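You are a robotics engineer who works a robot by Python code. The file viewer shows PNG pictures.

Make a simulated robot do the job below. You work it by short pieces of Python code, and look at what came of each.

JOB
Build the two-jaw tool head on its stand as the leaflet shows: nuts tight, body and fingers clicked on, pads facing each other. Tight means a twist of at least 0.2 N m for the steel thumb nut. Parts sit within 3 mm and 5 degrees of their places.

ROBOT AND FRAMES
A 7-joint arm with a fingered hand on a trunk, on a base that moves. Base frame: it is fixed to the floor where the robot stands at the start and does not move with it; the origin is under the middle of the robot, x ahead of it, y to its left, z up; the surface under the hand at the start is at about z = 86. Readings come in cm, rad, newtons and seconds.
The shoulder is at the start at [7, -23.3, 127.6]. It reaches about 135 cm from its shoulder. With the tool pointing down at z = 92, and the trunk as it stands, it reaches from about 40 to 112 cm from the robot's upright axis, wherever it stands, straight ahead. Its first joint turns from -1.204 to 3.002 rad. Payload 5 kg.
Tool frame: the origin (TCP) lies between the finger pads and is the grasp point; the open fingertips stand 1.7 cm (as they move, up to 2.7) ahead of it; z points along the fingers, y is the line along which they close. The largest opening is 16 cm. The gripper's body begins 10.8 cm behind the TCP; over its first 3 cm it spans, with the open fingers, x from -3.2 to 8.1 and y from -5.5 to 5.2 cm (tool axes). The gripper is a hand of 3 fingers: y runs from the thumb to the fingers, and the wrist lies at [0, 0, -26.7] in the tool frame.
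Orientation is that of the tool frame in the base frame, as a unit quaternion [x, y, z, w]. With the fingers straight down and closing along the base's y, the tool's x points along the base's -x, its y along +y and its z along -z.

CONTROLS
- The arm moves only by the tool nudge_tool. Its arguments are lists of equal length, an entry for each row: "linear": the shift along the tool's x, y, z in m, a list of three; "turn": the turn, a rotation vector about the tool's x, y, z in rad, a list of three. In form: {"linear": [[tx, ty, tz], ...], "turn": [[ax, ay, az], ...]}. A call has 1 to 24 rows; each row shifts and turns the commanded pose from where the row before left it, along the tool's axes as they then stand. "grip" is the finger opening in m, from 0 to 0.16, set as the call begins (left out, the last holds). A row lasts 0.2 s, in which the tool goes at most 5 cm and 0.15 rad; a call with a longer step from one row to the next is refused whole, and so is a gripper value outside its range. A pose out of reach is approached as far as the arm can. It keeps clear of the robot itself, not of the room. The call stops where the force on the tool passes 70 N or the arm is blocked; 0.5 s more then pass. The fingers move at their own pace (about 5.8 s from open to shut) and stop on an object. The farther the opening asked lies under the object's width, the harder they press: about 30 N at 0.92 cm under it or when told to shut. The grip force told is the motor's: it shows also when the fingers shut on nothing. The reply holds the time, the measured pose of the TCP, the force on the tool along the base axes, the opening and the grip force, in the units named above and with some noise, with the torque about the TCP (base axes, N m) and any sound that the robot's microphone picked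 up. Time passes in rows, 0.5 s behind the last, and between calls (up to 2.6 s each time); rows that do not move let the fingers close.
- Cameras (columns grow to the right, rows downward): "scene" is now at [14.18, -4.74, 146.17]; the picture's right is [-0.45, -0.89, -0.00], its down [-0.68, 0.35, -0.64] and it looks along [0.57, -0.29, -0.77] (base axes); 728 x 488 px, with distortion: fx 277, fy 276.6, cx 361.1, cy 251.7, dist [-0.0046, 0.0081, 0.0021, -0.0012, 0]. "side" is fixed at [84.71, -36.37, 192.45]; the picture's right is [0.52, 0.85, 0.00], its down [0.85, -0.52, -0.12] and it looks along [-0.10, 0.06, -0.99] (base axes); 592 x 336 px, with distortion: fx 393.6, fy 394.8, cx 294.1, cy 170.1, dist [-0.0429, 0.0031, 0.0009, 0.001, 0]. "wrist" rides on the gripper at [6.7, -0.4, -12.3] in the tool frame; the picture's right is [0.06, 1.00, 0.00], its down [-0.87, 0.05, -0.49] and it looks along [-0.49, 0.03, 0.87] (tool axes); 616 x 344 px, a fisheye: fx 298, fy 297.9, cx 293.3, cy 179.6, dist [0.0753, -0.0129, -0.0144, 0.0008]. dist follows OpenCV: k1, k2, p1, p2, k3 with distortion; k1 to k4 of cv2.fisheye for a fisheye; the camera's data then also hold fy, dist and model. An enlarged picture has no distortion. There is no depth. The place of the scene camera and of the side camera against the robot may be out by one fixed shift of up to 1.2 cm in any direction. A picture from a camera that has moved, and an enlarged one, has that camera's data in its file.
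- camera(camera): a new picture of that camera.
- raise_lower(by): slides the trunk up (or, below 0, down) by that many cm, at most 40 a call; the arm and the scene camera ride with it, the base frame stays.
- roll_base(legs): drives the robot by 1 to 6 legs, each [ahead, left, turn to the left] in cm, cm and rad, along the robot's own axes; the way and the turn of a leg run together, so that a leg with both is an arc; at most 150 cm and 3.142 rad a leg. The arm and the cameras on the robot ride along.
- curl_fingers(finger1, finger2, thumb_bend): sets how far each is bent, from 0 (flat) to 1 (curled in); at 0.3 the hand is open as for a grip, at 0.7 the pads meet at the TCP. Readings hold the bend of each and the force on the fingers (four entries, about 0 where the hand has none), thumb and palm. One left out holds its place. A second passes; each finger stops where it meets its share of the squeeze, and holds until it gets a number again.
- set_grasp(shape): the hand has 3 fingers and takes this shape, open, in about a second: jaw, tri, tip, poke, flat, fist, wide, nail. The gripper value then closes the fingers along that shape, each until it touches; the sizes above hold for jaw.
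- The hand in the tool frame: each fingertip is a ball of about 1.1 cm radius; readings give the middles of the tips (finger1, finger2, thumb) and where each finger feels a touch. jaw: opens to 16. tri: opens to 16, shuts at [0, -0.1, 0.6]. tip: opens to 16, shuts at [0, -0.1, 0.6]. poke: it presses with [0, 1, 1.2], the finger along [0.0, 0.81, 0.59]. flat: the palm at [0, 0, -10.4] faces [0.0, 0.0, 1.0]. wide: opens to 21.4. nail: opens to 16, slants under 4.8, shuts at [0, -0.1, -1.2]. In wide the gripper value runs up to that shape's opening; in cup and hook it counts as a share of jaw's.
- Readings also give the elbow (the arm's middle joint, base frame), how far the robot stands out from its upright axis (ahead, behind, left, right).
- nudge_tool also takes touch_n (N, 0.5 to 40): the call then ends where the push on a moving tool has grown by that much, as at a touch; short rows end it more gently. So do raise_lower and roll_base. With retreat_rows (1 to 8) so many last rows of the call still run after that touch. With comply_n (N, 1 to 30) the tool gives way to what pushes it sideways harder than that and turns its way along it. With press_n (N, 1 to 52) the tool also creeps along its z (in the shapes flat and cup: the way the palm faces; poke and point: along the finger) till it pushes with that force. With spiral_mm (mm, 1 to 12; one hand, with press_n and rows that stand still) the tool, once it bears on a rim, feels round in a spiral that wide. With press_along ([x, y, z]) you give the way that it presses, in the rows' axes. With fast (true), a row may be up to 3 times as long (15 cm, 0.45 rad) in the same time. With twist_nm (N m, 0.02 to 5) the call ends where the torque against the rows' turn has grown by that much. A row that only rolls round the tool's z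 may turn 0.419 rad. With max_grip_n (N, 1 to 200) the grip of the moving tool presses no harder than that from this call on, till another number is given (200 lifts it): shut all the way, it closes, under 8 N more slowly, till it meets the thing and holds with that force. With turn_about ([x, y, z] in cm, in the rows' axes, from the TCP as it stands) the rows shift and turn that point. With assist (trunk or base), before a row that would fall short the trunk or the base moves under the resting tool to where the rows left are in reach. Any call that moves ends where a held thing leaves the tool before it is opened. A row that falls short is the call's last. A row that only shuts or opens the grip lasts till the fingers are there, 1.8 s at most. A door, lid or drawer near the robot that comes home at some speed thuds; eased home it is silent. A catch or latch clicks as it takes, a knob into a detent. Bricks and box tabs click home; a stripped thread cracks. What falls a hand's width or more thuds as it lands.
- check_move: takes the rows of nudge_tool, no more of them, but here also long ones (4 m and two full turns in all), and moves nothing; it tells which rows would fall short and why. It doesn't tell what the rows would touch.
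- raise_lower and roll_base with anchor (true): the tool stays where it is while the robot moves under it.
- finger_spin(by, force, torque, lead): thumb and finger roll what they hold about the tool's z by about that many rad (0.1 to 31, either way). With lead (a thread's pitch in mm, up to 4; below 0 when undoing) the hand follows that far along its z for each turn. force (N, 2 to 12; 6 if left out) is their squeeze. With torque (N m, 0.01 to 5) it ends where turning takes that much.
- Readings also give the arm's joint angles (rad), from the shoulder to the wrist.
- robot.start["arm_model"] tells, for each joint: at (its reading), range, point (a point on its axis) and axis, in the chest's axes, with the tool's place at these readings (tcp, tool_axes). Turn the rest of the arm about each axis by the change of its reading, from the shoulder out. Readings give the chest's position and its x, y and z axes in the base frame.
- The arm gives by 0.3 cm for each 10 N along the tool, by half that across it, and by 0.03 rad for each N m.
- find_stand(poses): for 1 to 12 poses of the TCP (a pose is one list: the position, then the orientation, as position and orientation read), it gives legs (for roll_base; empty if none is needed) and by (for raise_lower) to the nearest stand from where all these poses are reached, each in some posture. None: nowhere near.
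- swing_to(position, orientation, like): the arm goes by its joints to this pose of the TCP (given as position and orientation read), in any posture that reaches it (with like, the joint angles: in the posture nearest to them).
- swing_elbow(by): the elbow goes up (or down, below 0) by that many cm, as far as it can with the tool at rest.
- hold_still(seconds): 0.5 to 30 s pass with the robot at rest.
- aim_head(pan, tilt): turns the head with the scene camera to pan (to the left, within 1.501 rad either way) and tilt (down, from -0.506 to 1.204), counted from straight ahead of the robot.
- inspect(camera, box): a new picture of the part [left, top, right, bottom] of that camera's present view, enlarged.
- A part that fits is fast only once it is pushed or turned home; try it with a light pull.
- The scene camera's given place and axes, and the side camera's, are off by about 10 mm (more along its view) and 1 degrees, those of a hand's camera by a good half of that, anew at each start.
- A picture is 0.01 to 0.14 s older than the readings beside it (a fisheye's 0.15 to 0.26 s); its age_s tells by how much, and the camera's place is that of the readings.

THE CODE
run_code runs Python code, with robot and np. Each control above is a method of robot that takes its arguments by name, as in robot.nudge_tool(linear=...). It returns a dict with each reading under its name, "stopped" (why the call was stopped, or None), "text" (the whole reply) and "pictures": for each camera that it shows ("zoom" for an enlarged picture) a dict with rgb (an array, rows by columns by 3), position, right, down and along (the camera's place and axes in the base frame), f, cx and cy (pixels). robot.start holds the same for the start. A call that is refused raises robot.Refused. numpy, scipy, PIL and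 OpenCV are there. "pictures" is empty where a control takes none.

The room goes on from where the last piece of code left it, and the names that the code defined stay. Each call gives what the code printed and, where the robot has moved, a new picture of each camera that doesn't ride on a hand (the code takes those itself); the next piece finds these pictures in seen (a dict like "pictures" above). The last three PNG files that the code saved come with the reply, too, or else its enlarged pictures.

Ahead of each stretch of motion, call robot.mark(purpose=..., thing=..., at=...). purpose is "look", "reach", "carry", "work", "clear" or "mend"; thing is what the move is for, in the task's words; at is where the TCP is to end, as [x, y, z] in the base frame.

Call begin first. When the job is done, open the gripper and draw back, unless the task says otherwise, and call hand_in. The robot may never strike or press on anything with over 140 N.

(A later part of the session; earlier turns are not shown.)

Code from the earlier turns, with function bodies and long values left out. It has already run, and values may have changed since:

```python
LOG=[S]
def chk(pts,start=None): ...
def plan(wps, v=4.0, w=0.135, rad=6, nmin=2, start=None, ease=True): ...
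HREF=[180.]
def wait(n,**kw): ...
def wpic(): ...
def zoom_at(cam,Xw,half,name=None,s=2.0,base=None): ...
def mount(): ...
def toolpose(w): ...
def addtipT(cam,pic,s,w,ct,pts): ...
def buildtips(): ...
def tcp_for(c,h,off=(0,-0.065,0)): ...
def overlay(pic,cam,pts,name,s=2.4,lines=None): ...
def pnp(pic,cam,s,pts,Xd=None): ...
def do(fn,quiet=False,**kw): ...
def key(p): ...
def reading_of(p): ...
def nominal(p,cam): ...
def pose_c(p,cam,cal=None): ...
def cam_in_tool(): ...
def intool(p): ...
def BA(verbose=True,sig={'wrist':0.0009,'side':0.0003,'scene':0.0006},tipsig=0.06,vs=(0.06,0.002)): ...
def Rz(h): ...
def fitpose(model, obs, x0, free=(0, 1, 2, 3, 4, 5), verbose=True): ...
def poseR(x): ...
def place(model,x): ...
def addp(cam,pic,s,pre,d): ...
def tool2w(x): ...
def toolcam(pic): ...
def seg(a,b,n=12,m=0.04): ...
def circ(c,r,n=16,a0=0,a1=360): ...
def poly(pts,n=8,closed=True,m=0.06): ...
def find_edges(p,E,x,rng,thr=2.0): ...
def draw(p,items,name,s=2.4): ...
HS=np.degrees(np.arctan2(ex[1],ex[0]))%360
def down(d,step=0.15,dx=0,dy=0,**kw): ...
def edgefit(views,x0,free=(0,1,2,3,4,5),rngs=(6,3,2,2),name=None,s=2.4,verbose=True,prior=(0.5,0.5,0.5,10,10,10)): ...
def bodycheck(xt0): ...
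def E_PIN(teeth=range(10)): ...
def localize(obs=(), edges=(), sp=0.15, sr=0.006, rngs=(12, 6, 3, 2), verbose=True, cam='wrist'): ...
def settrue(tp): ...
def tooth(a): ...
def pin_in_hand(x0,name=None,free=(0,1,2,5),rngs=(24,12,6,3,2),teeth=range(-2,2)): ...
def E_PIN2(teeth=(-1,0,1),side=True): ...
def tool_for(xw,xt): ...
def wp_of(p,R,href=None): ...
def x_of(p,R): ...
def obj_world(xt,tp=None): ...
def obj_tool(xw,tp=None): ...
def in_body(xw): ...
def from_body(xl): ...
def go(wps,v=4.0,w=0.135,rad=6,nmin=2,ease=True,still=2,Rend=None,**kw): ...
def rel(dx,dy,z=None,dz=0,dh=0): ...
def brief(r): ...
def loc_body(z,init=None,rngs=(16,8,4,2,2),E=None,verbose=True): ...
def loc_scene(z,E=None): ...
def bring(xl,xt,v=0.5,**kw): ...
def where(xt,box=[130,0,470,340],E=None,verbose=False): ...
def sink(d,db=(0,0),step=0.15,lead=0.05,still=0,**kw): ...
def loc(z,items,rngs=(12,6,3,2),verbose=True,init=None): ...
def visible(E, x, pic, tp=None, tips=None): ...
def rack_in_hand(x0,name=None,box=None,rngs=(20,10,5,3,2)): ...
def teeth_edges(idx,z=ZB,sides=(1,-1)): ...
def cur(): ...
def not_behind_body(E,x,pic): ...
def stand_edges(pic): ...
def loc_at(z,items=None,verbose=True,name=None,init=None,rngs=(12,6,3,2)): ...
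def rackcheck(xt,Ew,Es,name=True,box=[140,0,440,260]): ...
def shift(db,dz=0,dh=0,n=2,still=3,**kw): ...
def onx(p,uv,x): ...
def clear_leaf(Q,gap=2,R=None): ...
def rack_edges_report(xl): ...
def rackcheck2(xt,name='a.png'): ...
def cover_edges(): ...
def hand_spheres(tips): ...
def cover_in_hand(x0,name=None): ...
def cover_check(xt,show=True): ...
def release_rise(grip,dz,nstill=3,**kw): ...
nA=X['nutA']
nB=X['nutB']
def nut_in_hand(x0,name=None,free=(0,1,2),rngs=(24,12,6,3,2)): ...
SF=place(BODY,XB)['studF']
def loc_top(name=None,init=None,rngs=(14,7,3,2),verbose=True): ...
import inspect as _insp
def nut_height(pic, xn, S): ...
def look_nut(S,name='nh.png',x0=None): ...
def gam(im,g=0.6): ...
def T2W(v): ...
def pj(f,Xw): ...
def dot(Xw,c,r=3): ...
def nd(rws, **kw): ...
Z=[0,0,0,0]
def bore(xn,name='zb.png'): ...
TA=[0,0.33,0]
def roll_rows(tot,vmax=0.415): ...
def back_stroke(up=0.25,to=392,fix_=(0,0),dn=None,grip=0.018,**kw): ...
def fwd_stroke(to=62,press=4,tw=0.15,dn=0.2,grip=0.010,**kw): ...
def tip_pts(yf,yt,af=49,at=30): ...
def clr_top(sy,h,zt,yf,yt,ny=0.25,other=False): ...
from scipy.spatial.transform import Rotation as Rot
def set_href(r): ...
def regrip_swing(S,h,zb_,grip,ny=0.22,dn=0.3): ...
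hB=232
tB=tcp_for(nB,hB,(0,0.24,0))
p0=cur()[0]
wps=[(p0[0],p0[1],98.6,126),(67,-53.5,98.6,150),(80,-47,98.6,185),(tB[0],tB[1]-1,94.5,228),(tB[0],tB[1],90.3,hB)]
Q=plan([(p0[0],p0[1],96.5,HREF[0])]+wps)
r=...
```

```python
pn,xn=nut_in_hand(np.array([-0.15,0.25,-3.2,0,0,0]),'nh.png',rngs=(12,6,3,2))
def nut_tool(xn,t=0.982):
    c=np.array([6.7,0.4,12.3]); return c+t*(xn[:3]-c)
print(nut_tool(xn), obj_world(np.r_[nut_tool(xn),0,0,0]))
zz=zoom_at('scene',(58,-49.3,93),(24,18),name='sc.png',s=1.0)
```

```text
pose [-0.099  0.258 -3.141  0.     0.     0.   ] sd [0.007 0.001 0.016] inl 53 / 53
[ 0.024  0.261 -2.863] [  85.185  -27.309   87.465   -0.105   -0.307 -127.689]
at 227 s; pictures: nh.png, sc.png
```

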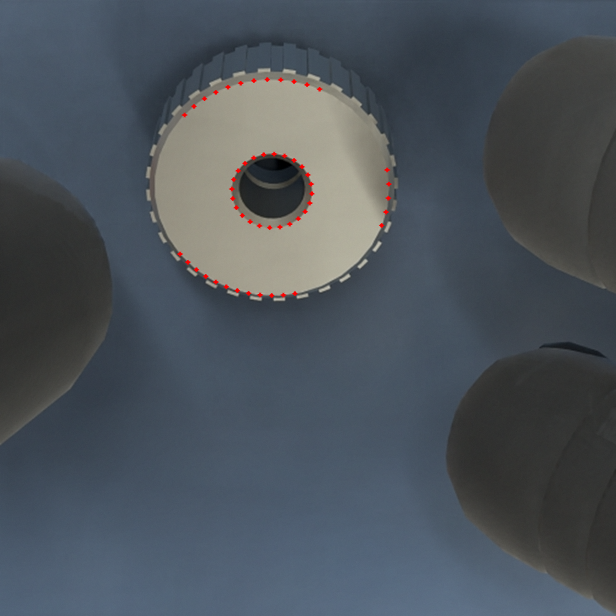

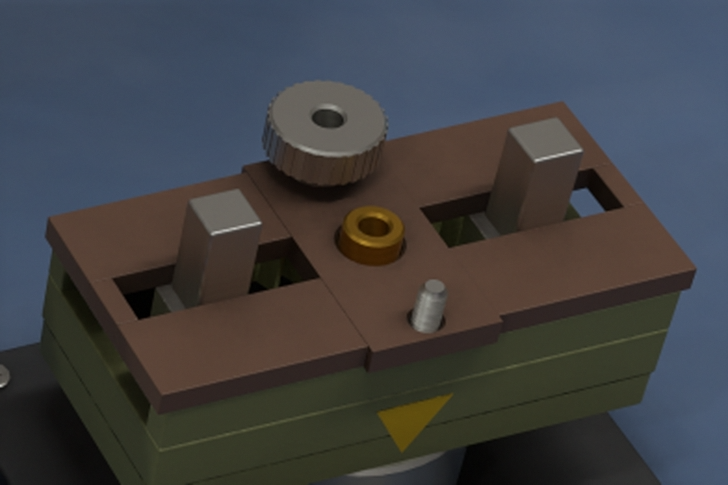

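```python
r=nd([[-0.03,-0.35,0.5,0],[0,-0.13,0.5,0],[0,0,0.5,0],[0,0,0.45,0],[0,0,0.25,0],[0,0,0.15,0],[0,0,0.13,0]],touch_n=2)
pn,xn=nut_in_hand(np.array([-0.08,-0.22,-0.65,0,0,0]),None,rngs=(24,12,6,3,2)); nt=nut_tool(xn); print(nt)
if abs(nt[0]-0.05)<0.2 and abs(nt[1]+0.22)<0.2 and nt[2]>-0.55:
    r=nd([Z]*4,grip=0.0125)
    pn,xn=nut_in_hand(np.array([-0.08,-0.22,-0.65,0,0,0]),'nh.png',rngs=(12,6,3,2)); print(nut_tool(xn))
```

```text
t 229.0 pos [85.08, -27.32, 87.78] head 232.3 tilt [ 0.3 -0.1] F [-0.2, -0.8, 1.4] T [0.02, 0.05, -0.01] gap 3.13 gf 0.1 STOP stopped in row 7: the force on the tool changed by as much as was asked; the commanded pose now lies on the row's line, as far along as the tool got
   ff [0.8, 0.2, 0.0] tips [[1.55, 2.58, 0.55], [-1.51, 2.74, 0.64], [0.01, -2.84, 0.47]]
    {'touch': [[1.77, 2.57, 1.91], [-1.04, 2.45, 1.9], None]}
pose [ 0.177 -0.262 -0.124  0.     0.     0.   ] sd [0.007 0.002 0.013] inl 28 / 53
[ 0.295 -0.25   0.1  ]
at 229 s; pictures: scene, side, 644_zoom.png
```

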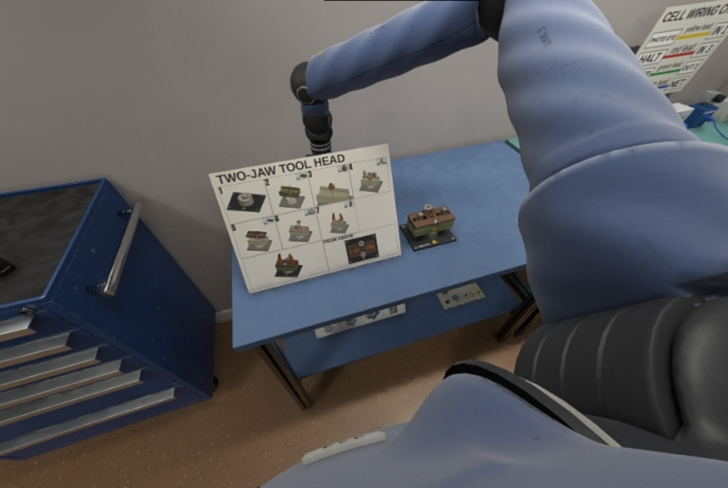

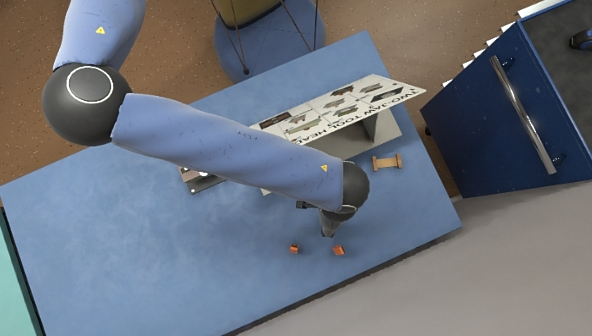

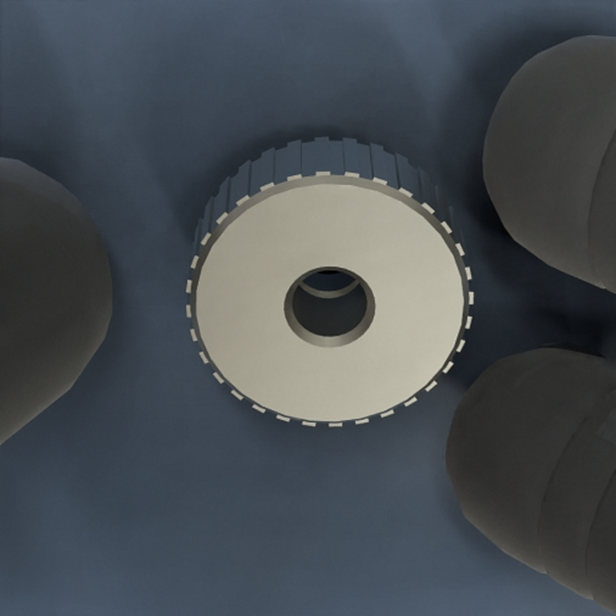

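```python
r=nd([Z]*4,grip=0.0125)
tF=tcp_for(SF,337,(0.05,0.21,0))
if min(r['finger forces'][0],r['finger forces'][1])>3:
    robot.mark(purpose='carry',thing='thumb nut',at=[float(tF[0])-0.3,float(tF[1]),95.6])
    r=nd([[0,0,-0.3,0],[0,0,-0.7,0]])
    if not r['stopped'] and r['finger forces'][4]>6:
        p0=cur()[0]
        wps=[(p0[0],p0[1]-1,94.5,238),(80,-47,99,278),(67,-53.5,99,308),(tF[0],tF[1],99,335),(tF[0],tF[1],96.9,337)]
        Q=plan(wps); print(clear_leaf(Q,2).min())
        if clear_leaf(Q,2).min()>2.5:
            r=go(wps,still=3)
            loc_top('lt.png',init=np.array([0.25,-0.1,-0.05,0,0,0.]),rngs=(8,4,3,2))
            pn,xn=nut_in_hand(np.array([-0.05,-0.22,-0.6,0,0,0]),'nh.png',rngs=(6,3,2)); nt=nut_tool(xn); print(nt,in_body(obj_world(np.r_[nt,0,0,0])))
```

```text
t 230.5 pos [85.0, -27.28, 87.81] head 232.3 tilt [ 0.3 -0.1] F [-0.11, 0.22, 0.52] T [0.01, 0.02, 0.01] gap 1.71 gf 14.3 
   ff [5.8, 7.1, 12.5] tips [[1.48, 1.82, 0.54], [-1.49, 1.88, 0.64], [0.0, -1.8, 0.46]]
    {'touch': [[0.86, 1.23, 0.41], [-0.99, 1.23, 0.49], [0.0, -0.76, 0.43]]}
t 231.3 pos [84.86, -27.31, 88.87] head 232.3 tilt [ 0.4 -0.1] F [0.5, 0.5, -0.8] T [0.02, 0.01, -0.01] gap 1.71 gf 14.8 
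   ff [5.9, 7.0, 12.5] tips [[1.48, 1.82, 0.54], [-1.49, 1.88, 0.64], [0.0, -1.8, 0.46]]
    {'touch': [[0.86, 1.26, 0.54], [-1.02, 1.19, 0.49], [0.11, -0.82, 0.42]]}
5.5
rows 20
t 235.4 pos [55.31, -48.53, 97.0] head 336.8 tilt [-0.  -0.1] F [0.11, 0.48, -0.54] T [-0.02, -0.02, 0.01] gap 1.69 gf 14.9 
   ff [5.5, 7.1, 12.3] tips [[1.48, 1.82, 0.54], [-1.49, 1.88, 0.64], [0.0, -1.8, 0.46]]
    {'touch': [[0.94, 1.17, 0.45], [-1.01, 1.18, 0.61], [0.08, -0.88, 0.38]]}
view [ 0.304 -0.198 -0.093] [0.175 0.639 0.054] sd [0.015 0.022 0.009 0.064 0.048 0.036] inl 180 / 192
true tcp [ 55.474 -48.696  96.986] head 336.85 tilt [-0.662  0.063]
pose [ 0.011 -0.26  -0.382  0.     0.     0.   ] sd [0.015 0.003 0.029] inl 19 / 53
[ 0.131 -0.248 -0.153] [ 0.032 -2.512  4.038 -0.664 -0.031 74.899]
at 235 s; pictures: scene, side, lt.png, nh.png
```

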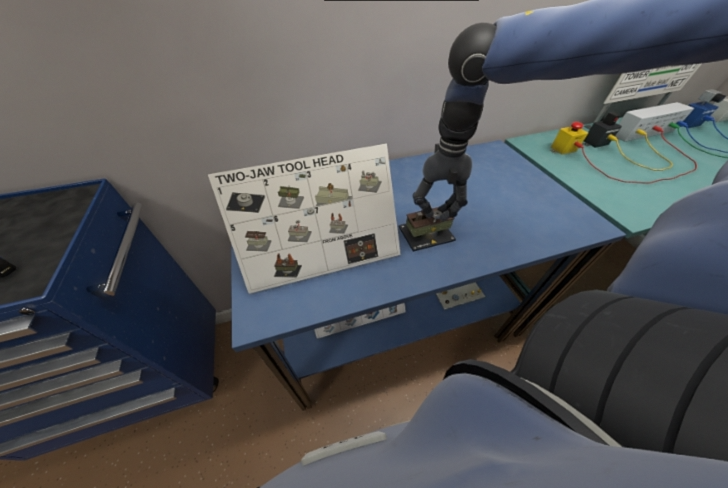

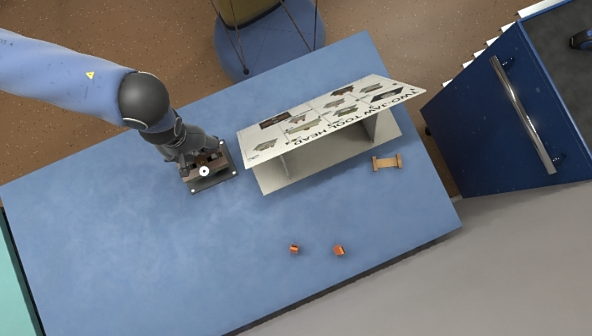

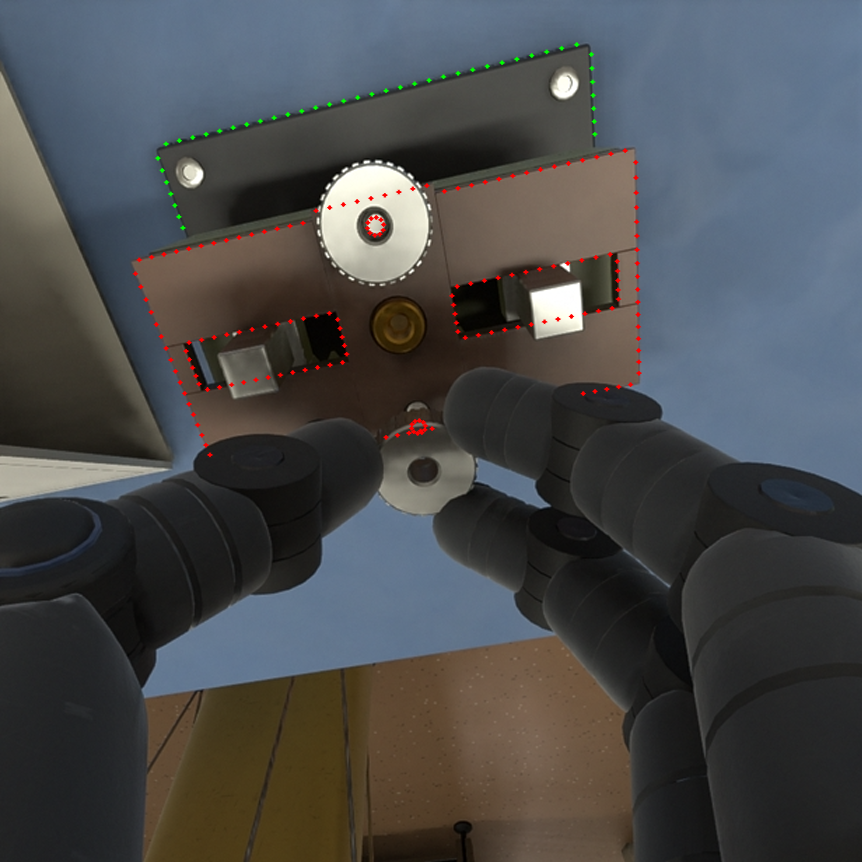

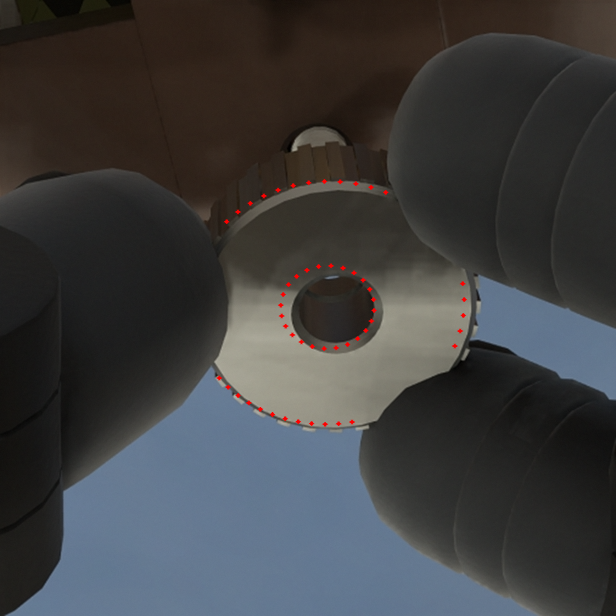

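```python
pn,xn=nut_in_hand(np.array([-0.08,-0.34,-0.48,0,0,0]),'nh.png',rngs=(5,3,2)); nt=nut_tool(xn); xb_=in_body(obj_world(np.r_[nt,0,0,0])); print(nt,xb_)
print(in_body(obj_world(np.r_[nt+[0,0,-1.38],0,0,0])))
```

```text
pose [-0.18  -0.366 -0.637  0.     0.     0.   ] sd [0.011 0.002 0.021] inl 46 / 53
[-0.056 -0.352 -0.404] [ 0.084 -2.723  3.789 -0.664 -0.031 74.899]
[ 0.085 -2.739  2.409 -0.664 -0.031 74.899]
at 235 s; pictures: nh.png
```

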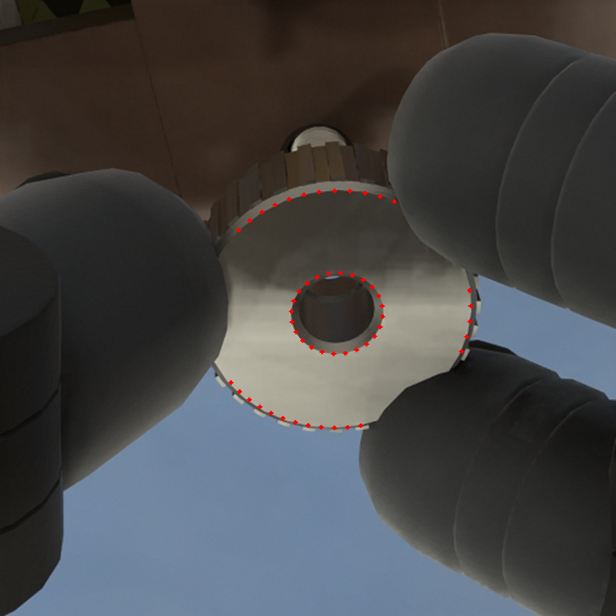

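```python
p_,R_=cur(); a=np.radians(HS); Rb=np.array([[np.cos(a),-np.sin(a),0],[np.sin(a),np.cos(a),0],[0,0,1]])
def tv(db): 
    return list(cur()[1].T@Rb@np.array(db,float))+[0]
r=nd([tv([-0.08,0.13,-0.3]),tv([0,0,-0.3]),tv([0,0,-0.2])]+[tv([0,0,-0.12])]*7,touch_n=2)
loc_top(None,rngs=(7,4,3,2))
pn,xn=nut_in_hand(xn,'nh.png',rngs=(6,3,2)); print(in_body(np.r_[cur()[0],0,0,0])[:3], in_body(obj_world(np.r_[nut_tool(xn),0,0,0]))[:3],nut_tool(xn))
zz=zoom_at('scene',(56,-49.3,95),(24,18),name='sc.png',s=1.0)
```

```text
t 237.3 pos [55.54, -48.43, 96.11] head 336.8 tilt [-0.1 -0.1] F [0.3, -2.0, -0.6] T [-0.05, 0.03, 0.02] gap 1.56 gf 11.3 STOP stopped in row 7: the force on the tool changed by as much as was asked; the commanded pose now lies on the row's line, as far along as the tool got
   ff [4.7, 6.0, 8.7] tips [[1.49, 1.77, 0.58], [-1.58, 1.71, 0.58], [0.01, -1.84, 0.51]]
    {'touch': [[0.9, 1.21, 0.57], [-0.96, 1.11, 0.56], [0.06, -0.94, 0.41]]}
view [ 0.299 -0.136 -0.199] [0.128 0.649 0.028] sd [0.014 0.021 0.008 0.063 0.046 0.035] inl 178 / 196
true tcp [ 55.697 -48.542  95.989] head 336.82 tilt [-0.784  0.038]
pose [-0.139 -0.304 -0.556  0.     0.     0.   ] sd [0.014 0.003 0.026] inl 22 / 53
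[-0.426 -2.373  3.195] [-0.148 -2.468  2.871] [-0.016 -0.292 -0.325]
at 237 s; pictures: scene, side, nh.png, sc.png
```

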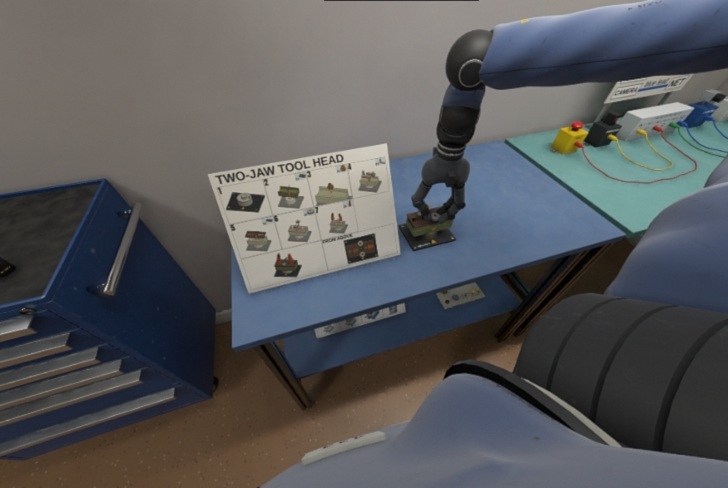

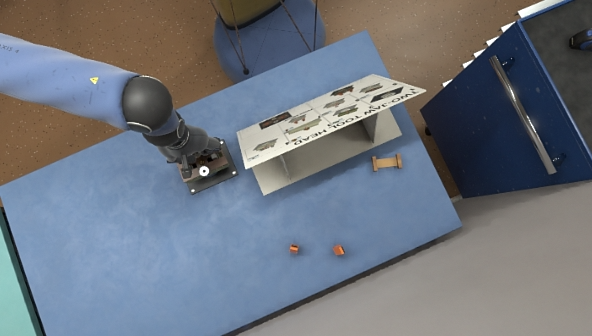

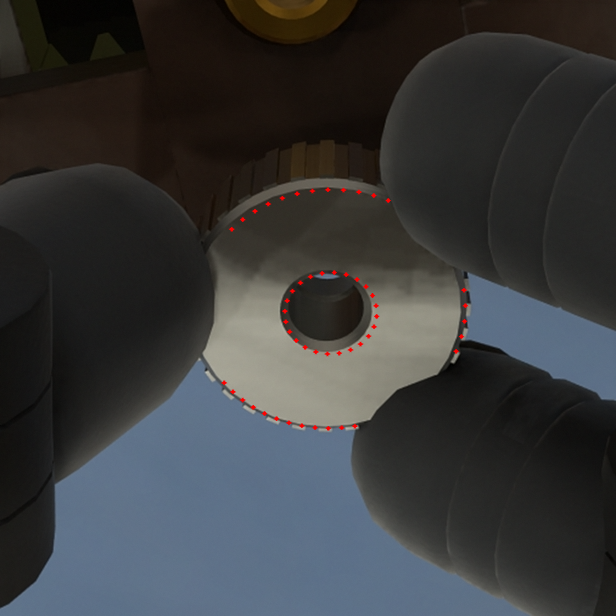

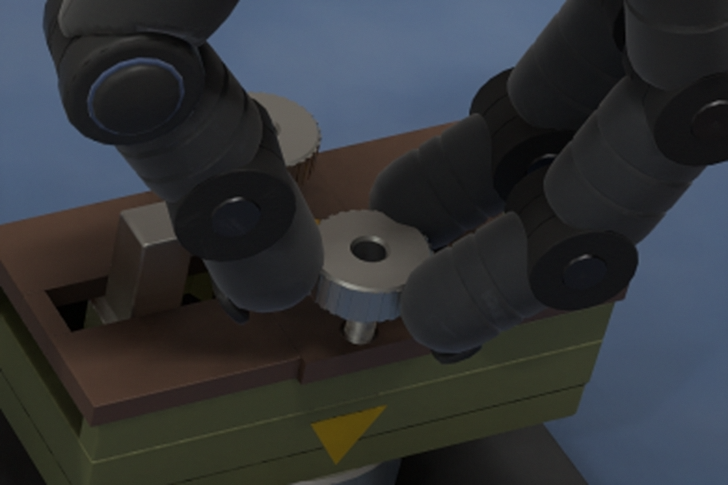

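```python
r=nd([tv([0.12,-0.05,-0.05])]+[tv([0,0,-0.1])]*6,touch_n=3)
loc_top(None,rngs=(7,4,3,2))
pn,xn=nut_in_hand(np.array([-0.1,-0.27,-0.52,0,0,0]),'nh.png',rngs=(6,3,2)); print(in_body(np.r_[cur()[0],0,0,0])[:3], in_body(obj_world(np.r_[nut_tool(xn),0,0,0]))[:3],nut_tool(xn))
zz=zoom_at('scene',(56,-49.3,95),(24,18),name='sc.png',s=1.0)
```

```text
t 239.0 pos [55.31, -48.55, 95.55] head 336.8 tilt [-0.  -0.1] F [1.3, -1.7, -1.3] T [-0.04, 0.0, 0.02] gap 1.53 gf 9.7 STOP stopped in row 6: the force on the tool changed by as much as was asked; the commanded pose now lies on the row's line, as far along as the tool got
   ff [5.0, 4.8, 7.0] tips [[1.51, 1.73, 0.58], [-1.5, 1.77, 0.69], [0.05, -1.83, 0.36]]
    {'touch': [[0.93, 1.25, 0.6], [-0.98, 1.09, 0.58], [0.08, -0.93, 0.44]]}
view [ 0.454 -0.179 -0.048] [ 0.146  0.72  -0.004] sd [0.013 0.02  0.008 0.062 0.044 0.035] inl 177 / 196
true tcp [ 55.608 -48.697  95.588] head 336.79 tilt [-0.743  0.034]
pose [-0.12  -0.299 -0.64   0.     0.     0.   ] sd [0.006 0.001 0.011] inl 51 / 53
[-0.26  -2.44   2.794] [ 0.017 -2.517  2.388] [ 0.002 -0.286 -0.407]
at 239 s; pictures: scene, side, nh.png, sc.png
```

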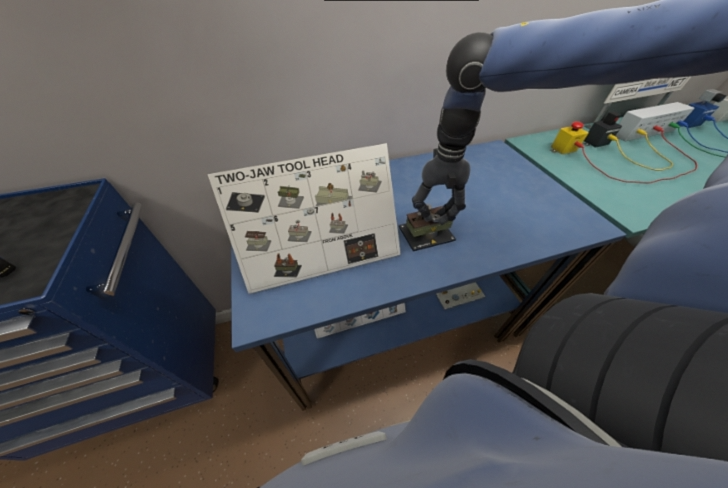

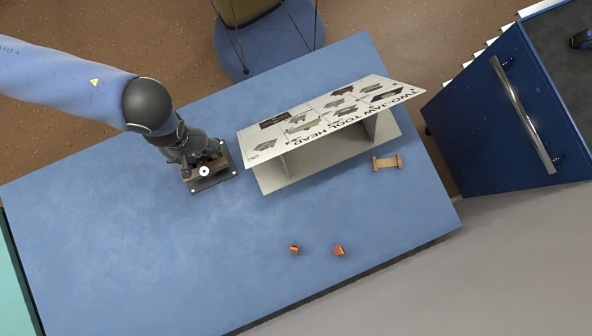

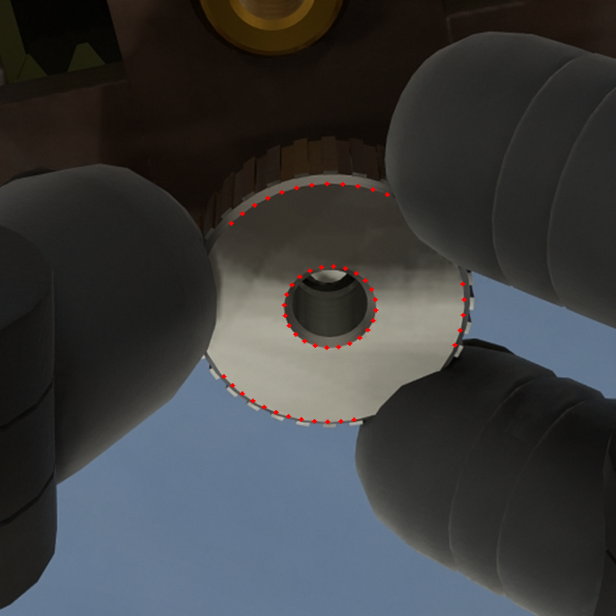

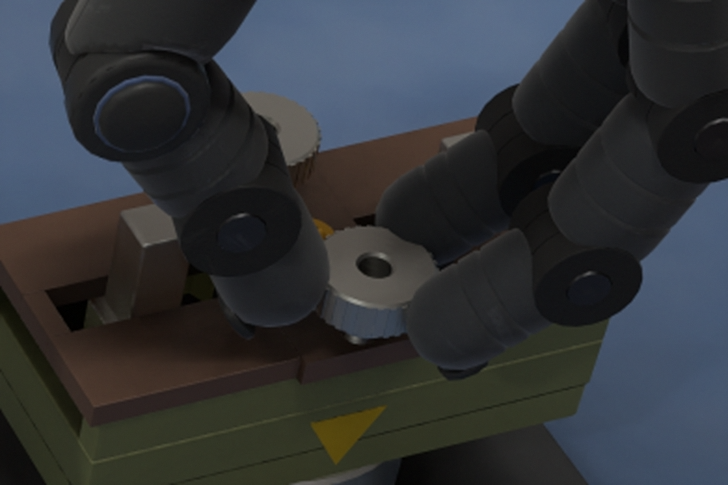

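```python
robot.mark(purpose='work',thing='thumb nut',at=[55.3,-48.7,96.1])
r=nd([Z]*2+[[0,0,0,0.15]]*4,turn_about=[0.02,0.27,0],press_n=2.5,twist_nm=0.12)
if not r['stopped']:
    r=nd([Z]*2+[[0,0,-0.4,0]]*2+[Z],grip=0.021)
    loc_top(None,rngs=(7,4,3,2))
    pn,xn=nut_in_hand(np.array([-0.1,-0.25,-1.2,0,0,0]),'nh.png',rngs=(12,6,3,2)); print(in_body(np.r_[cur()[0],0,0,0])[:3], in_body(obj_world(np.r_[nut_tool(xn),0,0,0]))[:3],nut_tool(xn))
    print(r["joints allow a turn about the tool's z of"],HREF)
```

```text
t 240.6 pos [55.51, -48.75, 95.5] head 302.8 tilt [-0.2 -0.3] F [1.2, -4.0, 2.3] T [-0.02, -0.01, 0.05] gap 1.53 gf 10.2 
   ff [6.2, 4.5, 8.9] tips [[1.51, 1.73, 0.58], [-1.53, 1.7, 0.66], [0.05, -1.83, 0.36]]
    {'touch': [[0.84, 1.13, 0.61], [-0.92, 1.1, 0.6], [0.11, -0.84, 0.46]]}
t 243.3 pos [55.36, -48.49, 96.17] head 302.8 tilt [-0.2 -0.1] F [0.2, -0.4, 0.6] T [-0.02, -0.04, 0.0] gap 2.06 gf 0.1 
   ff [0.0, 0.0, 0.0] tips [[1.42, 2.14, 0.57], [-1.53, 2.03, 0.52], [0.0, -2.16, 0.43]]
view [ 0.292 -0.157 -0.012] [0.019 0.172 0.094] sd [0.014 0.019 0.011 0.062 0.046 0.039] inl 159 / 165
true tcp [ 55.606 -48.649  96.172] head 302.86 tilt [-0.382 -0.128]
pose [ 0.05  -0.284 -1.289  0.     0.     0.   ] sd [0.006 0.001 0.012] inl 52 / 53
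[-0.307 -2.448  3.378] [ 0.002 -2.548  2.335] [ 0.169 -0.271 -1.044]
[4.189, -1.745] [np.float64(302.76995722734995)]
at 243 s; pictures: scene, side, nh.png
```

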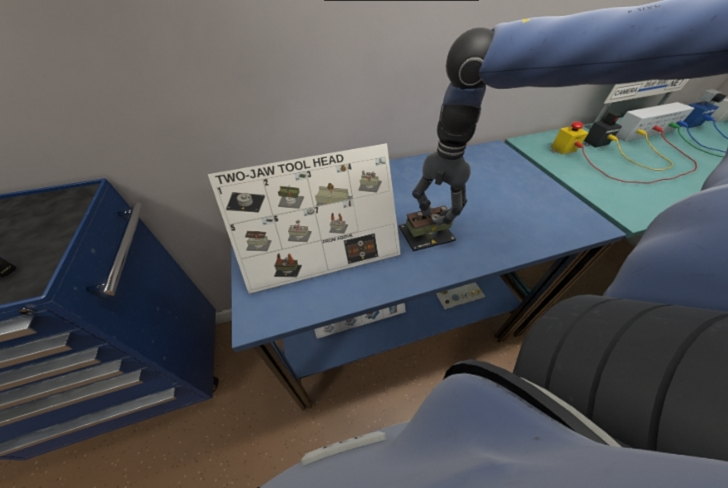

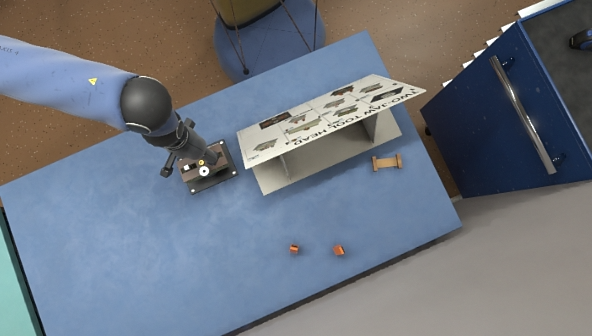

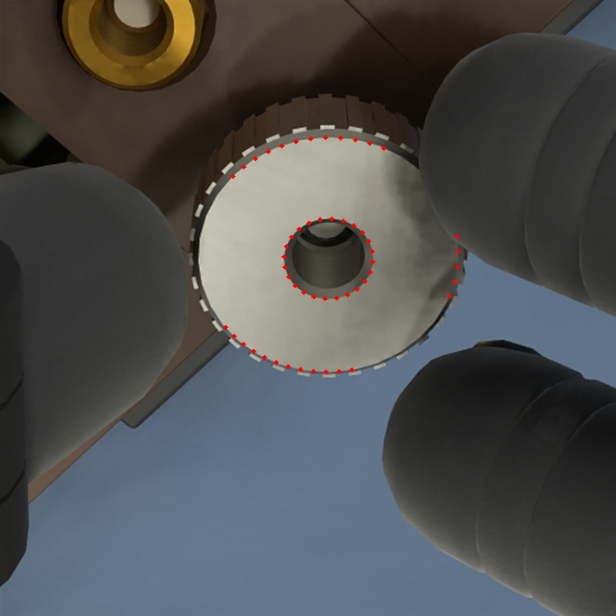

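```python
def nut_now(guess=(-0.08,-0.28,-1.3)):
    best=None
    import io,contextlib
    for g in (guess,(guess[0]+0.15,guess[1],guess[2]),(guess[0]-0.15,guess[1],guess[2]),(guess[0],guess[1]+0.15,guess[2]),(guess[0],guess[1]-0.15,guess[2])):
        b=io.StringIO()
        with contextlib.redirect_stdout(b): pn,xn=nut_in_hand(np.array(list(g)+[0,0,0.]),None,rngs=(14,6,3,2))
        inl=int(b.getvalue().split('inl')[-1].split('/')[0])
        if best is None or inl>best[0]: best=(inl,nut_tool(xn))
        if inl>=44: break
    print('nut',best); return best
def fwd2(to=70,depth=0.98,grip=0.011,press=4,tw=0.13):
    inl,nt=nut_now()
    d=[0,0,0.05] if inl<38 else [np.clip(0.7*(nt[0]-0.03),-.25,.25),np.clip(0.7*(-nt[1]-0.27),-.25,.25),np.clip(-nt[2]-depth,-0.1,0.35)]
    return nd([list(d)+[0]]+roll_rows(np.radians(HREF[0]-to)),turn_about=TA,press_n=press,twist_nm=tw,grip=grip)
TA=[0,0.3,0]
r=fwd2()
for k in range(2):
    if r['stopped']: break
    r=back_stroke(up=0.2,grip=0.019,to=398)
    if r['stopped']: break
    r=fwd2()
zb=bore(xn)
zz=zoom_at('scene',(57,-49.3,95),(24,18),name='sc.png',s=1.0)
```

```text
nut (52, array([ 0.168, -0.271, -1.048]))
t 247.5 pos [54.83, -48.73, 96.12] head 69.6 tilt [-0.2 -0.1] F [-0.5, -1.5, 3.0] T [-0.02, -0.02, 0.03] gap 1.54 gf 5.3 
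   ff [2.3, 2.0, 2.3] tips [[1.46, 1.74, 0.5], [-1.49, 1.56, 0.54], [0.01, -1.65, 0.31]]
    {'touch': [[0.97, 1.16, 1.01], [-0.85, 1.06, 0.96], [0.06, -0.87, 0.98]]}
t 251.7 pos [54.97, -48.64, 96.21] head 38.2 tilt [-0.1 -0.1] F [-0.1, 0.0, 0.5] T [-0.01, 0.0, -0.01] gap 1.98 gf 0.0 
   ff [0.0, 0.1, 0.1] tips [[1.5, 1.95, 0.6], [-1.52, 2.08, 0.61], [0.01, -2.27, 0.54]]
nut (53, array([-0.003, -0.283, -1.051]))
t 257.8 pos [54.98, -48.7, 96.12] head 70.0 tilt [-0.3 -0. ] F [0.9, -2.2, 4.4] T [-0.01, -0.03, 0.05] gap 1.36 gf 5.2 
   ff [2.0, 2.9, 3.1] tips [[1.47, 1.65, 0.46], [-1.48, 1.57, 0.65], [0.01, -1.59, 0.46]]
    {'touch': [[1.08, 1.16, 1.15], [-1.01, 1.05, 1.19], [0.01, -0.9, 1.06]]}
t 261.8 pos [55.02, -48.64, 96.1] head 38.3 tilt [-0.1 -0.1] F [0.2, -0.6, 1.1] T [0.0, -0.03, 0.04] gap 1.91 gf 0.0 
   ff [0.0, 0.1, 0.0] tips [[1.53, 2.0, 0.66], [-1.58, 1.95, 0.56], [0.02, -2.15, 0.54]]
nut (53, array([-0.026, -0.247, -1.117]))
t 267.2 pos [54.88, -48.71, 96.16] head 69.4 tilt [-0.3 -0.1] F [1.6, 2.6, 4.7] T [0.04, -0.06, 0.01] gap 1.22 gf 4.5 
   ff [4.7, 1.4, 3.0] tips [[1.53, 1.46, 0.59], [-1.49, 1.59, 0.48], [0.0, -1.49, 0.43]]
    {'touch': [[1.02, 1.15, 1.3], [-1.01, 1.14, 1.24], [0.11, -0.87, 1.27]]}
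at 267 s; pictures: scene, side, zb.png, sc.png
```

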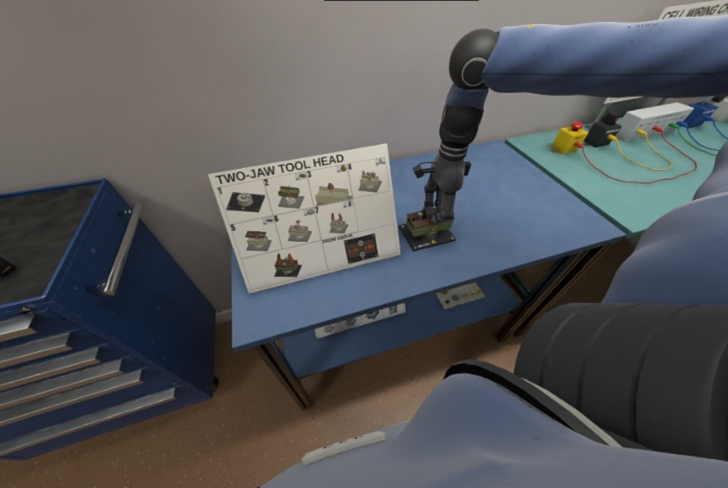

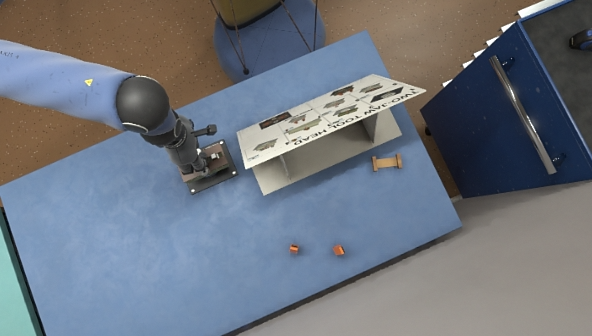

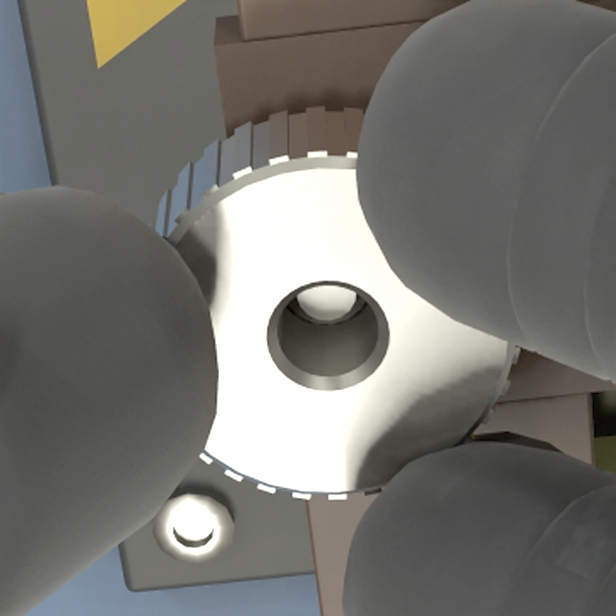

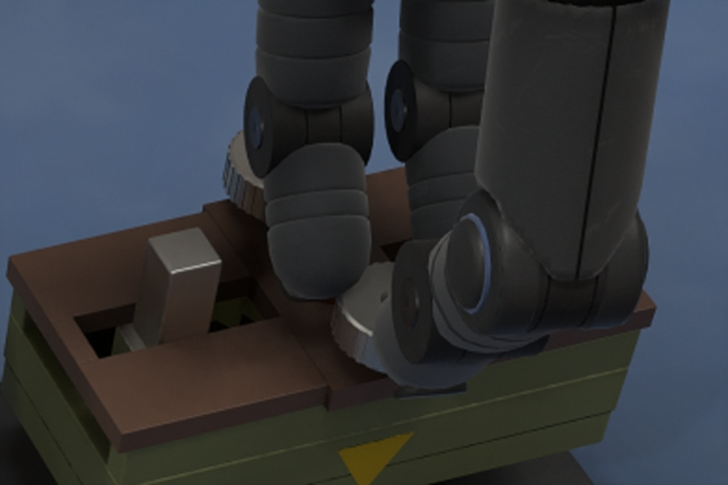

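```python
for k in range(2):
    r=back_stroke(up=0.1,grip=0.019,to=398)
    if r['stopped']: break
    r=fwd2(depth=1.02)
    if r['stopped']: break
zb=bore(xn)
zz=zoom_at('scene',(57,-49.3,95),(24,18),name='sc.png',s=1.0)
print(HREF)
```

```text
t 271.4 pos [54.97, -48.68, 96.08] head 38.5 tilt [-0.4 -0. ] F [0.0, 0.4, -0.6] T [-0.04, -0.01, -0.02] gap 2.1 gf 0.0 
   ff [0.0, 0.1, 0.1] tips [[1.5, 2.0, 0.59], [-1.47, 2.04, 0.53], [0.02, -2.09, 0.43]]
nut (52, array([ 0.092, -0.278, -1.137]))
t 276.7 pos [55.03, -48.72, 95.98] head 69.6 tilt [-0.3  0.2] F [0.5, 0.3, 4.1] T [-0.01, 0.01, 0.03] gap 1.1 gf 2.6 
   ff [1.5, 2.5, 2.9] tips [[1.47, 1.35, 0.5], [-1.53, 1.51, 0.58], [0.04, -1.55, 0.42]]
    {'touch': [[0.97, 0.97, 1.2], [-1.06, 1.12, 1.21], [-0.03, -0.88, 1.16]]}
t 280.7 pos [55.08, -48.65, 95.92] head 38.5 tilt [ 0.  -0.1] F [0.4, -0.1, -0.5] T [0.04, -0.03, 0.0] gap 2.02 gf 0.1 
   ff [0.1, 0.1, 0.0] tips [[1.49, 1.99, 0.6], [-1.47, 2.02, 0.67], [0.06, -2.11, 0.47]]
nut (53, array([ 0.004, -0.306, -1.103]))
t 286.9 pos [55.01, -48.7, 96.03] head 69.8 tilt [-0.5 -0.1] F [0.7, 1.4, 4.8] T [0.0, -0.06, 0.0] gap 1.26 gf 4.1 
   ff [2.5, 1.2, 1.2] tips [[1.53, 1.44, 0.52], [-1.46, 1.65, 0.61], [0.03, -1.62, 0.39]]
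    {'touch': [[0.87, 1.1, 1.51], [-0.79, 1.15, 1.17], [-0.08, -0.93, 1.16]]}
[np.float64(69.7972093590325)]
at 287 s; pictures: scene, side, zb.png, sc.png
```

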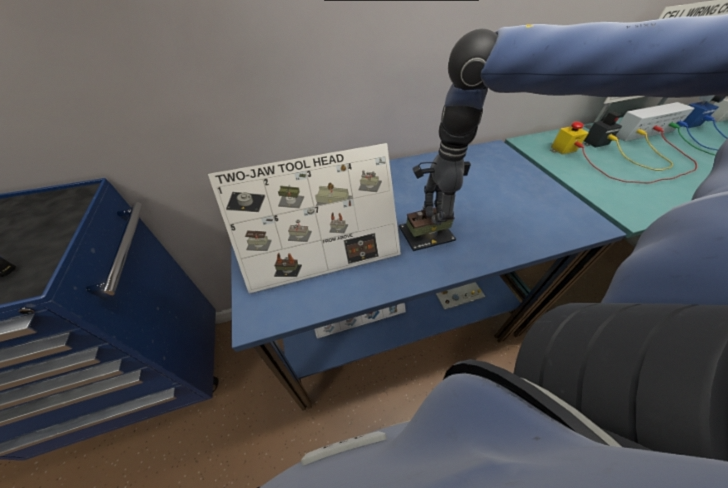

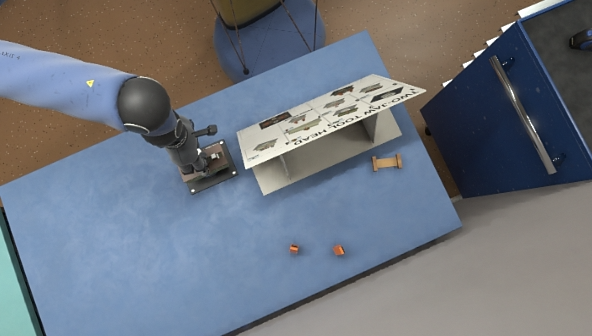

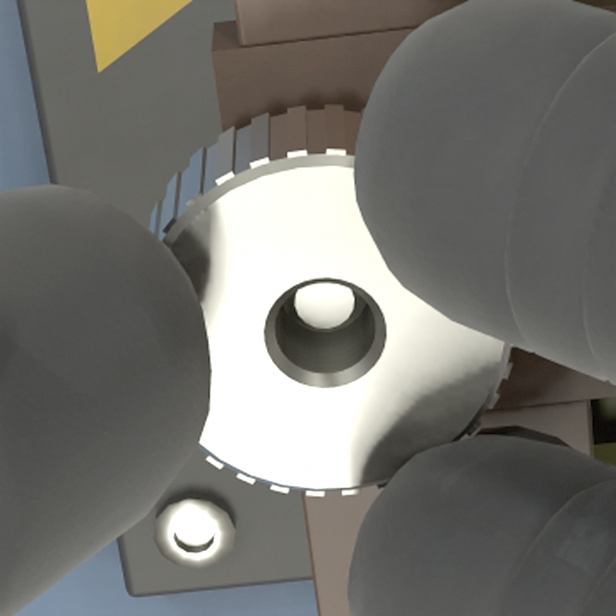

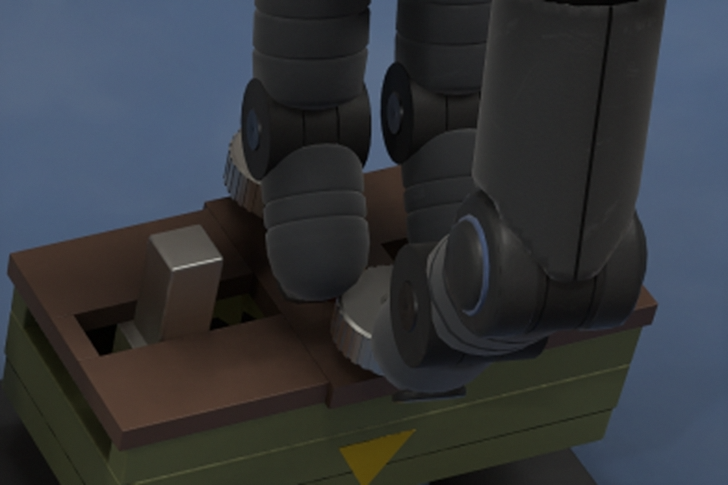

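```python
r=back_stroke(up=0.1,grip=0.019,to=398)
if not r['stopped']:
    inl,nt=nut_now()
    d=[0,0,0.05] if inl<38 else [np.clip(0.7*(nt[0]-0.03),-.25,.25),np.clip(0.7*(-nt[1]-0.27),-.25,.25),np.clip(-nt[2]-1.02,-0.1,0.3)]
    r=nd([list(d)+[0]]+roll_rows(np.radians(HREF[0]-180),0.22),turn_about=TA,press_n=5,twist_nm=0.1,grip=0.011)
    print(HREF)
    zb=bore(xn)
    loc_top(None,init=np.array([0.3,-0.15,-0.05,0,0,0.]),rngs=(8,4,3,2))
    inl,nt=nut_now(); print(in_body(np.r_[cur()[0],0,0,0])[:3], in_body(obj_world(np.r_[nt,0,0,0]))[:3])
```

```text
t 290.9 pos [55.0, -48.66, 95.99] head 38.3 tilt [-0.2 -0.1] F [-0.1, 0.0, 0.3] T [-0.02, 0.02, 0.0] gap 1.88 gf 0.0 
   ff [0.1, 0.1, 0.1] tips [[1.48, 1.95, 0.63], [-1.47, 2.02, 0.65], [0.01, -2.1, 0.43]]
nut (53, array([ 0.036, -0.221, -1.083]))
t 294.4 pos [55.61, -48.8, 95.99] head 319.9 tilt [ 0.3 -0.1] F [-1.4, -0.4, 2.2] T [-0.01, 0.05, -0.01] gap 1.28 gf 4.8 STOP stopped in row 9: the torque grew by the amount asked; the commanded pose is now the measured one
   ff [0.3, 2.7, 1.6] tips [[1.46, 1.5, 0.47], [-1.56, 1.57, 0.51], [0.03, -1.48, 0.44]]
    {'touch': [[0.84, 1.07, 1.27], [-1.02, 1.09, 1.16], [0.01, -0.92, 1.22]]}
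[np.float64(319.8669681601269)]
view [ 0.273 -0.156 -0.097] [ 0.043  0.416 -0.307] sd [0.014 0.018 0.009 0.057 0.045 0.035] inl 177 / 185
true tcp [ 55.813 -48.918  95.935] head 319.56 tilt [-0.093 -0.076]
nut (45, array([-0.216, -0.249, -1.161]))
[-0.069 -2.205  3.141] [ 0.027 -2.523  1.981]
at 294 s; pictures: scene, side, zb.png
```

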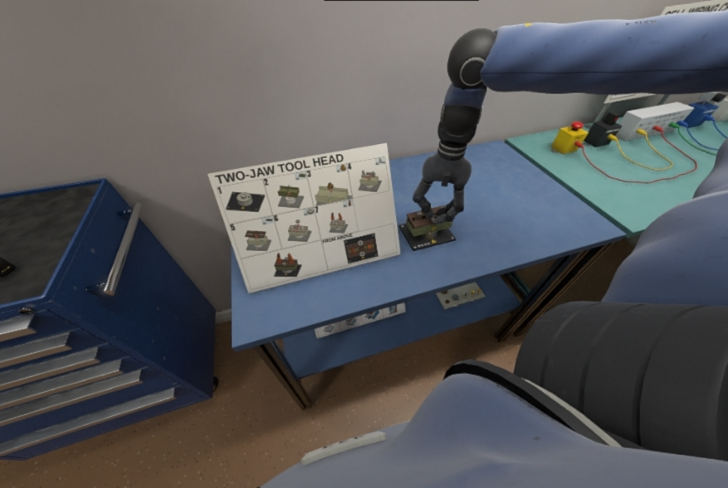

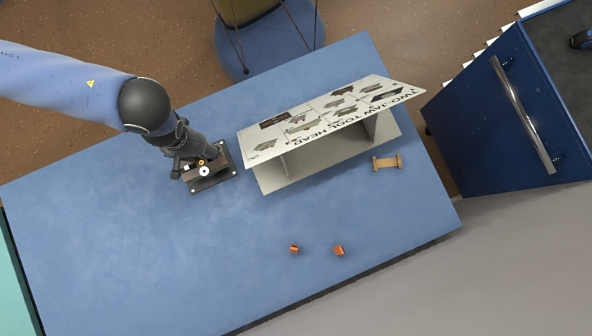

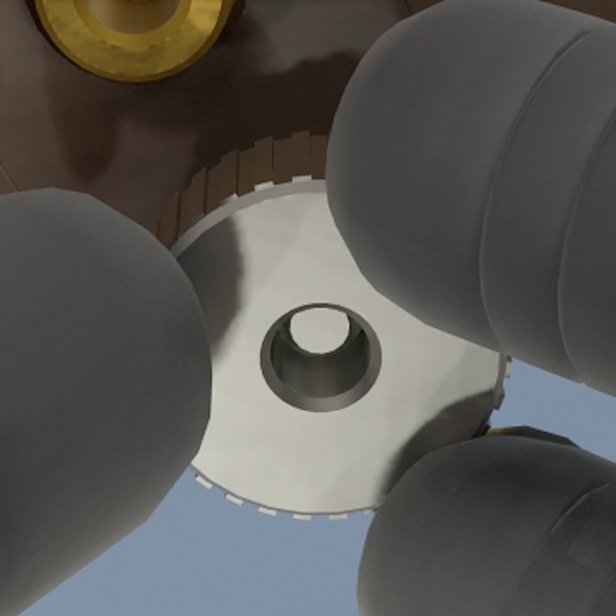

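```python
robot.mark(purpose='reach',thing='thumb nut',at=[55.3,-48.6,95.25])
r=regrip_swing(SF,338,3.3,0.024,ny=0.22,dn=0.2)
loc_top(None,rngs=(7,4,3,2))
inl,nt=nut_now(); zt=in_body(np.r_[cur()[0],0,0,0])[2]; print(zt)
d=[np.clip(0.7*(nt[0]-0.05),-.25,.25),np.clip(0.7*(-nt[1]-0.2),-.25,.25)]; dz=zt-2.42
if inl>=40 and 0.3<dz<1.1:
    r=nd([d+[dz*0.28,0],[0,0,dz*0.3,0],[0,0,dz*0.25,0],[0,0,dz*0.17,0]],touch_n=2)
    if not r['stopped']:
        r=nd([Z]*4,grip=0.008)
    loc_top(None,rngs=(7,4,3,2))
    pn,xn=nut_in_hand(np.array([-0.04,-0.2,-0.65,0,0,0]),'nh.png',rngs=(8,4,3,2))
    print(in_body(np.r_[cur()[0],0,0,0])[:3], nut_tool(xn))
    zz=zoom_at('scene',(57,-49.3,95),(24,18),name='sc.png',s=1.0)
```

```text
t 295.8 pos [55.47, -48.51, 95.99] head 338.1 tilt [ 0.4 -0.1] F [0.4, -0.06, -0.35] T [-0.01, 0.02, -0.01] gap 2.42 gf 0.1 
   ff [0.0, 0.1, 0.0] tips [[1.48, 2.21, 0.54], [-1.46, 2.2, 0.78], [-0.05, -2.4, 0.45]]
view [ 0.359 -0.231 -0.261] [0.152 0.864 0.126] sd [0.014 0.02  0.008 0.061 0.045 0.035] inl 179 / 197
true tcp [ 55.636 -48.722  95.83 ] head 338.22 tilt [-0.414  0.065]
nut (52, array([-0.023, -0.276, -1.027]))
3.0361451787883027
t 296.8 pos [55.29, -48.69, 95.13] head 338.1 tilt [ 0.4 -0.1] F [-0.4, 0.0, -0.1] T [0.0, -0.01, 0.03] gap 2.42 gf 0.1 
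   ff [0.0, 0.1, 0.0] tips [[1.48, 2.21, 0.54], [-1.46, 2.2, 0.78], [-0.05, -2.4, 0.45]]
t 298.7 pos [55.21, -48.55, 95.18] head 338.0 tilt [ 0.4 -0.1] F [-0.42, 0.94, 0.11] T [-0.01, 0.02, -0.01] gap 1.53 gf 24.2 
   ff [11.5, 10.4, 22.4] tips [[1.5, 1.64, 0.61], [-1.53, 1.45, 0.63], [-0.07, -1.84, 0.35]]
    {'touch': [[1.02, 1.08, 0.66], [-0.86, 0.92, 0.59], [-0.04, -1.05, 0.43]]}
view [ 0.472 -0.213 -0.086] [0.161 0.756 0.107] sd [0.013 0.018 0.008 0.058 0.044 0.034] inl 181 / 193
true tcp [ 55.513 -48.739  95.184] head 338.09 tilt [-0.307  0.074]
pose [-0.043 -0.229 -0.615  0.     0.     0.   ] sd [0.006 0.001 0.012] inl 48 / 53
[-0.205 -2.527  2.39 ] [ 0.079 -0.217 -0.383]
at 299 s; pictures: scene, side, nh.png, sc.png
```

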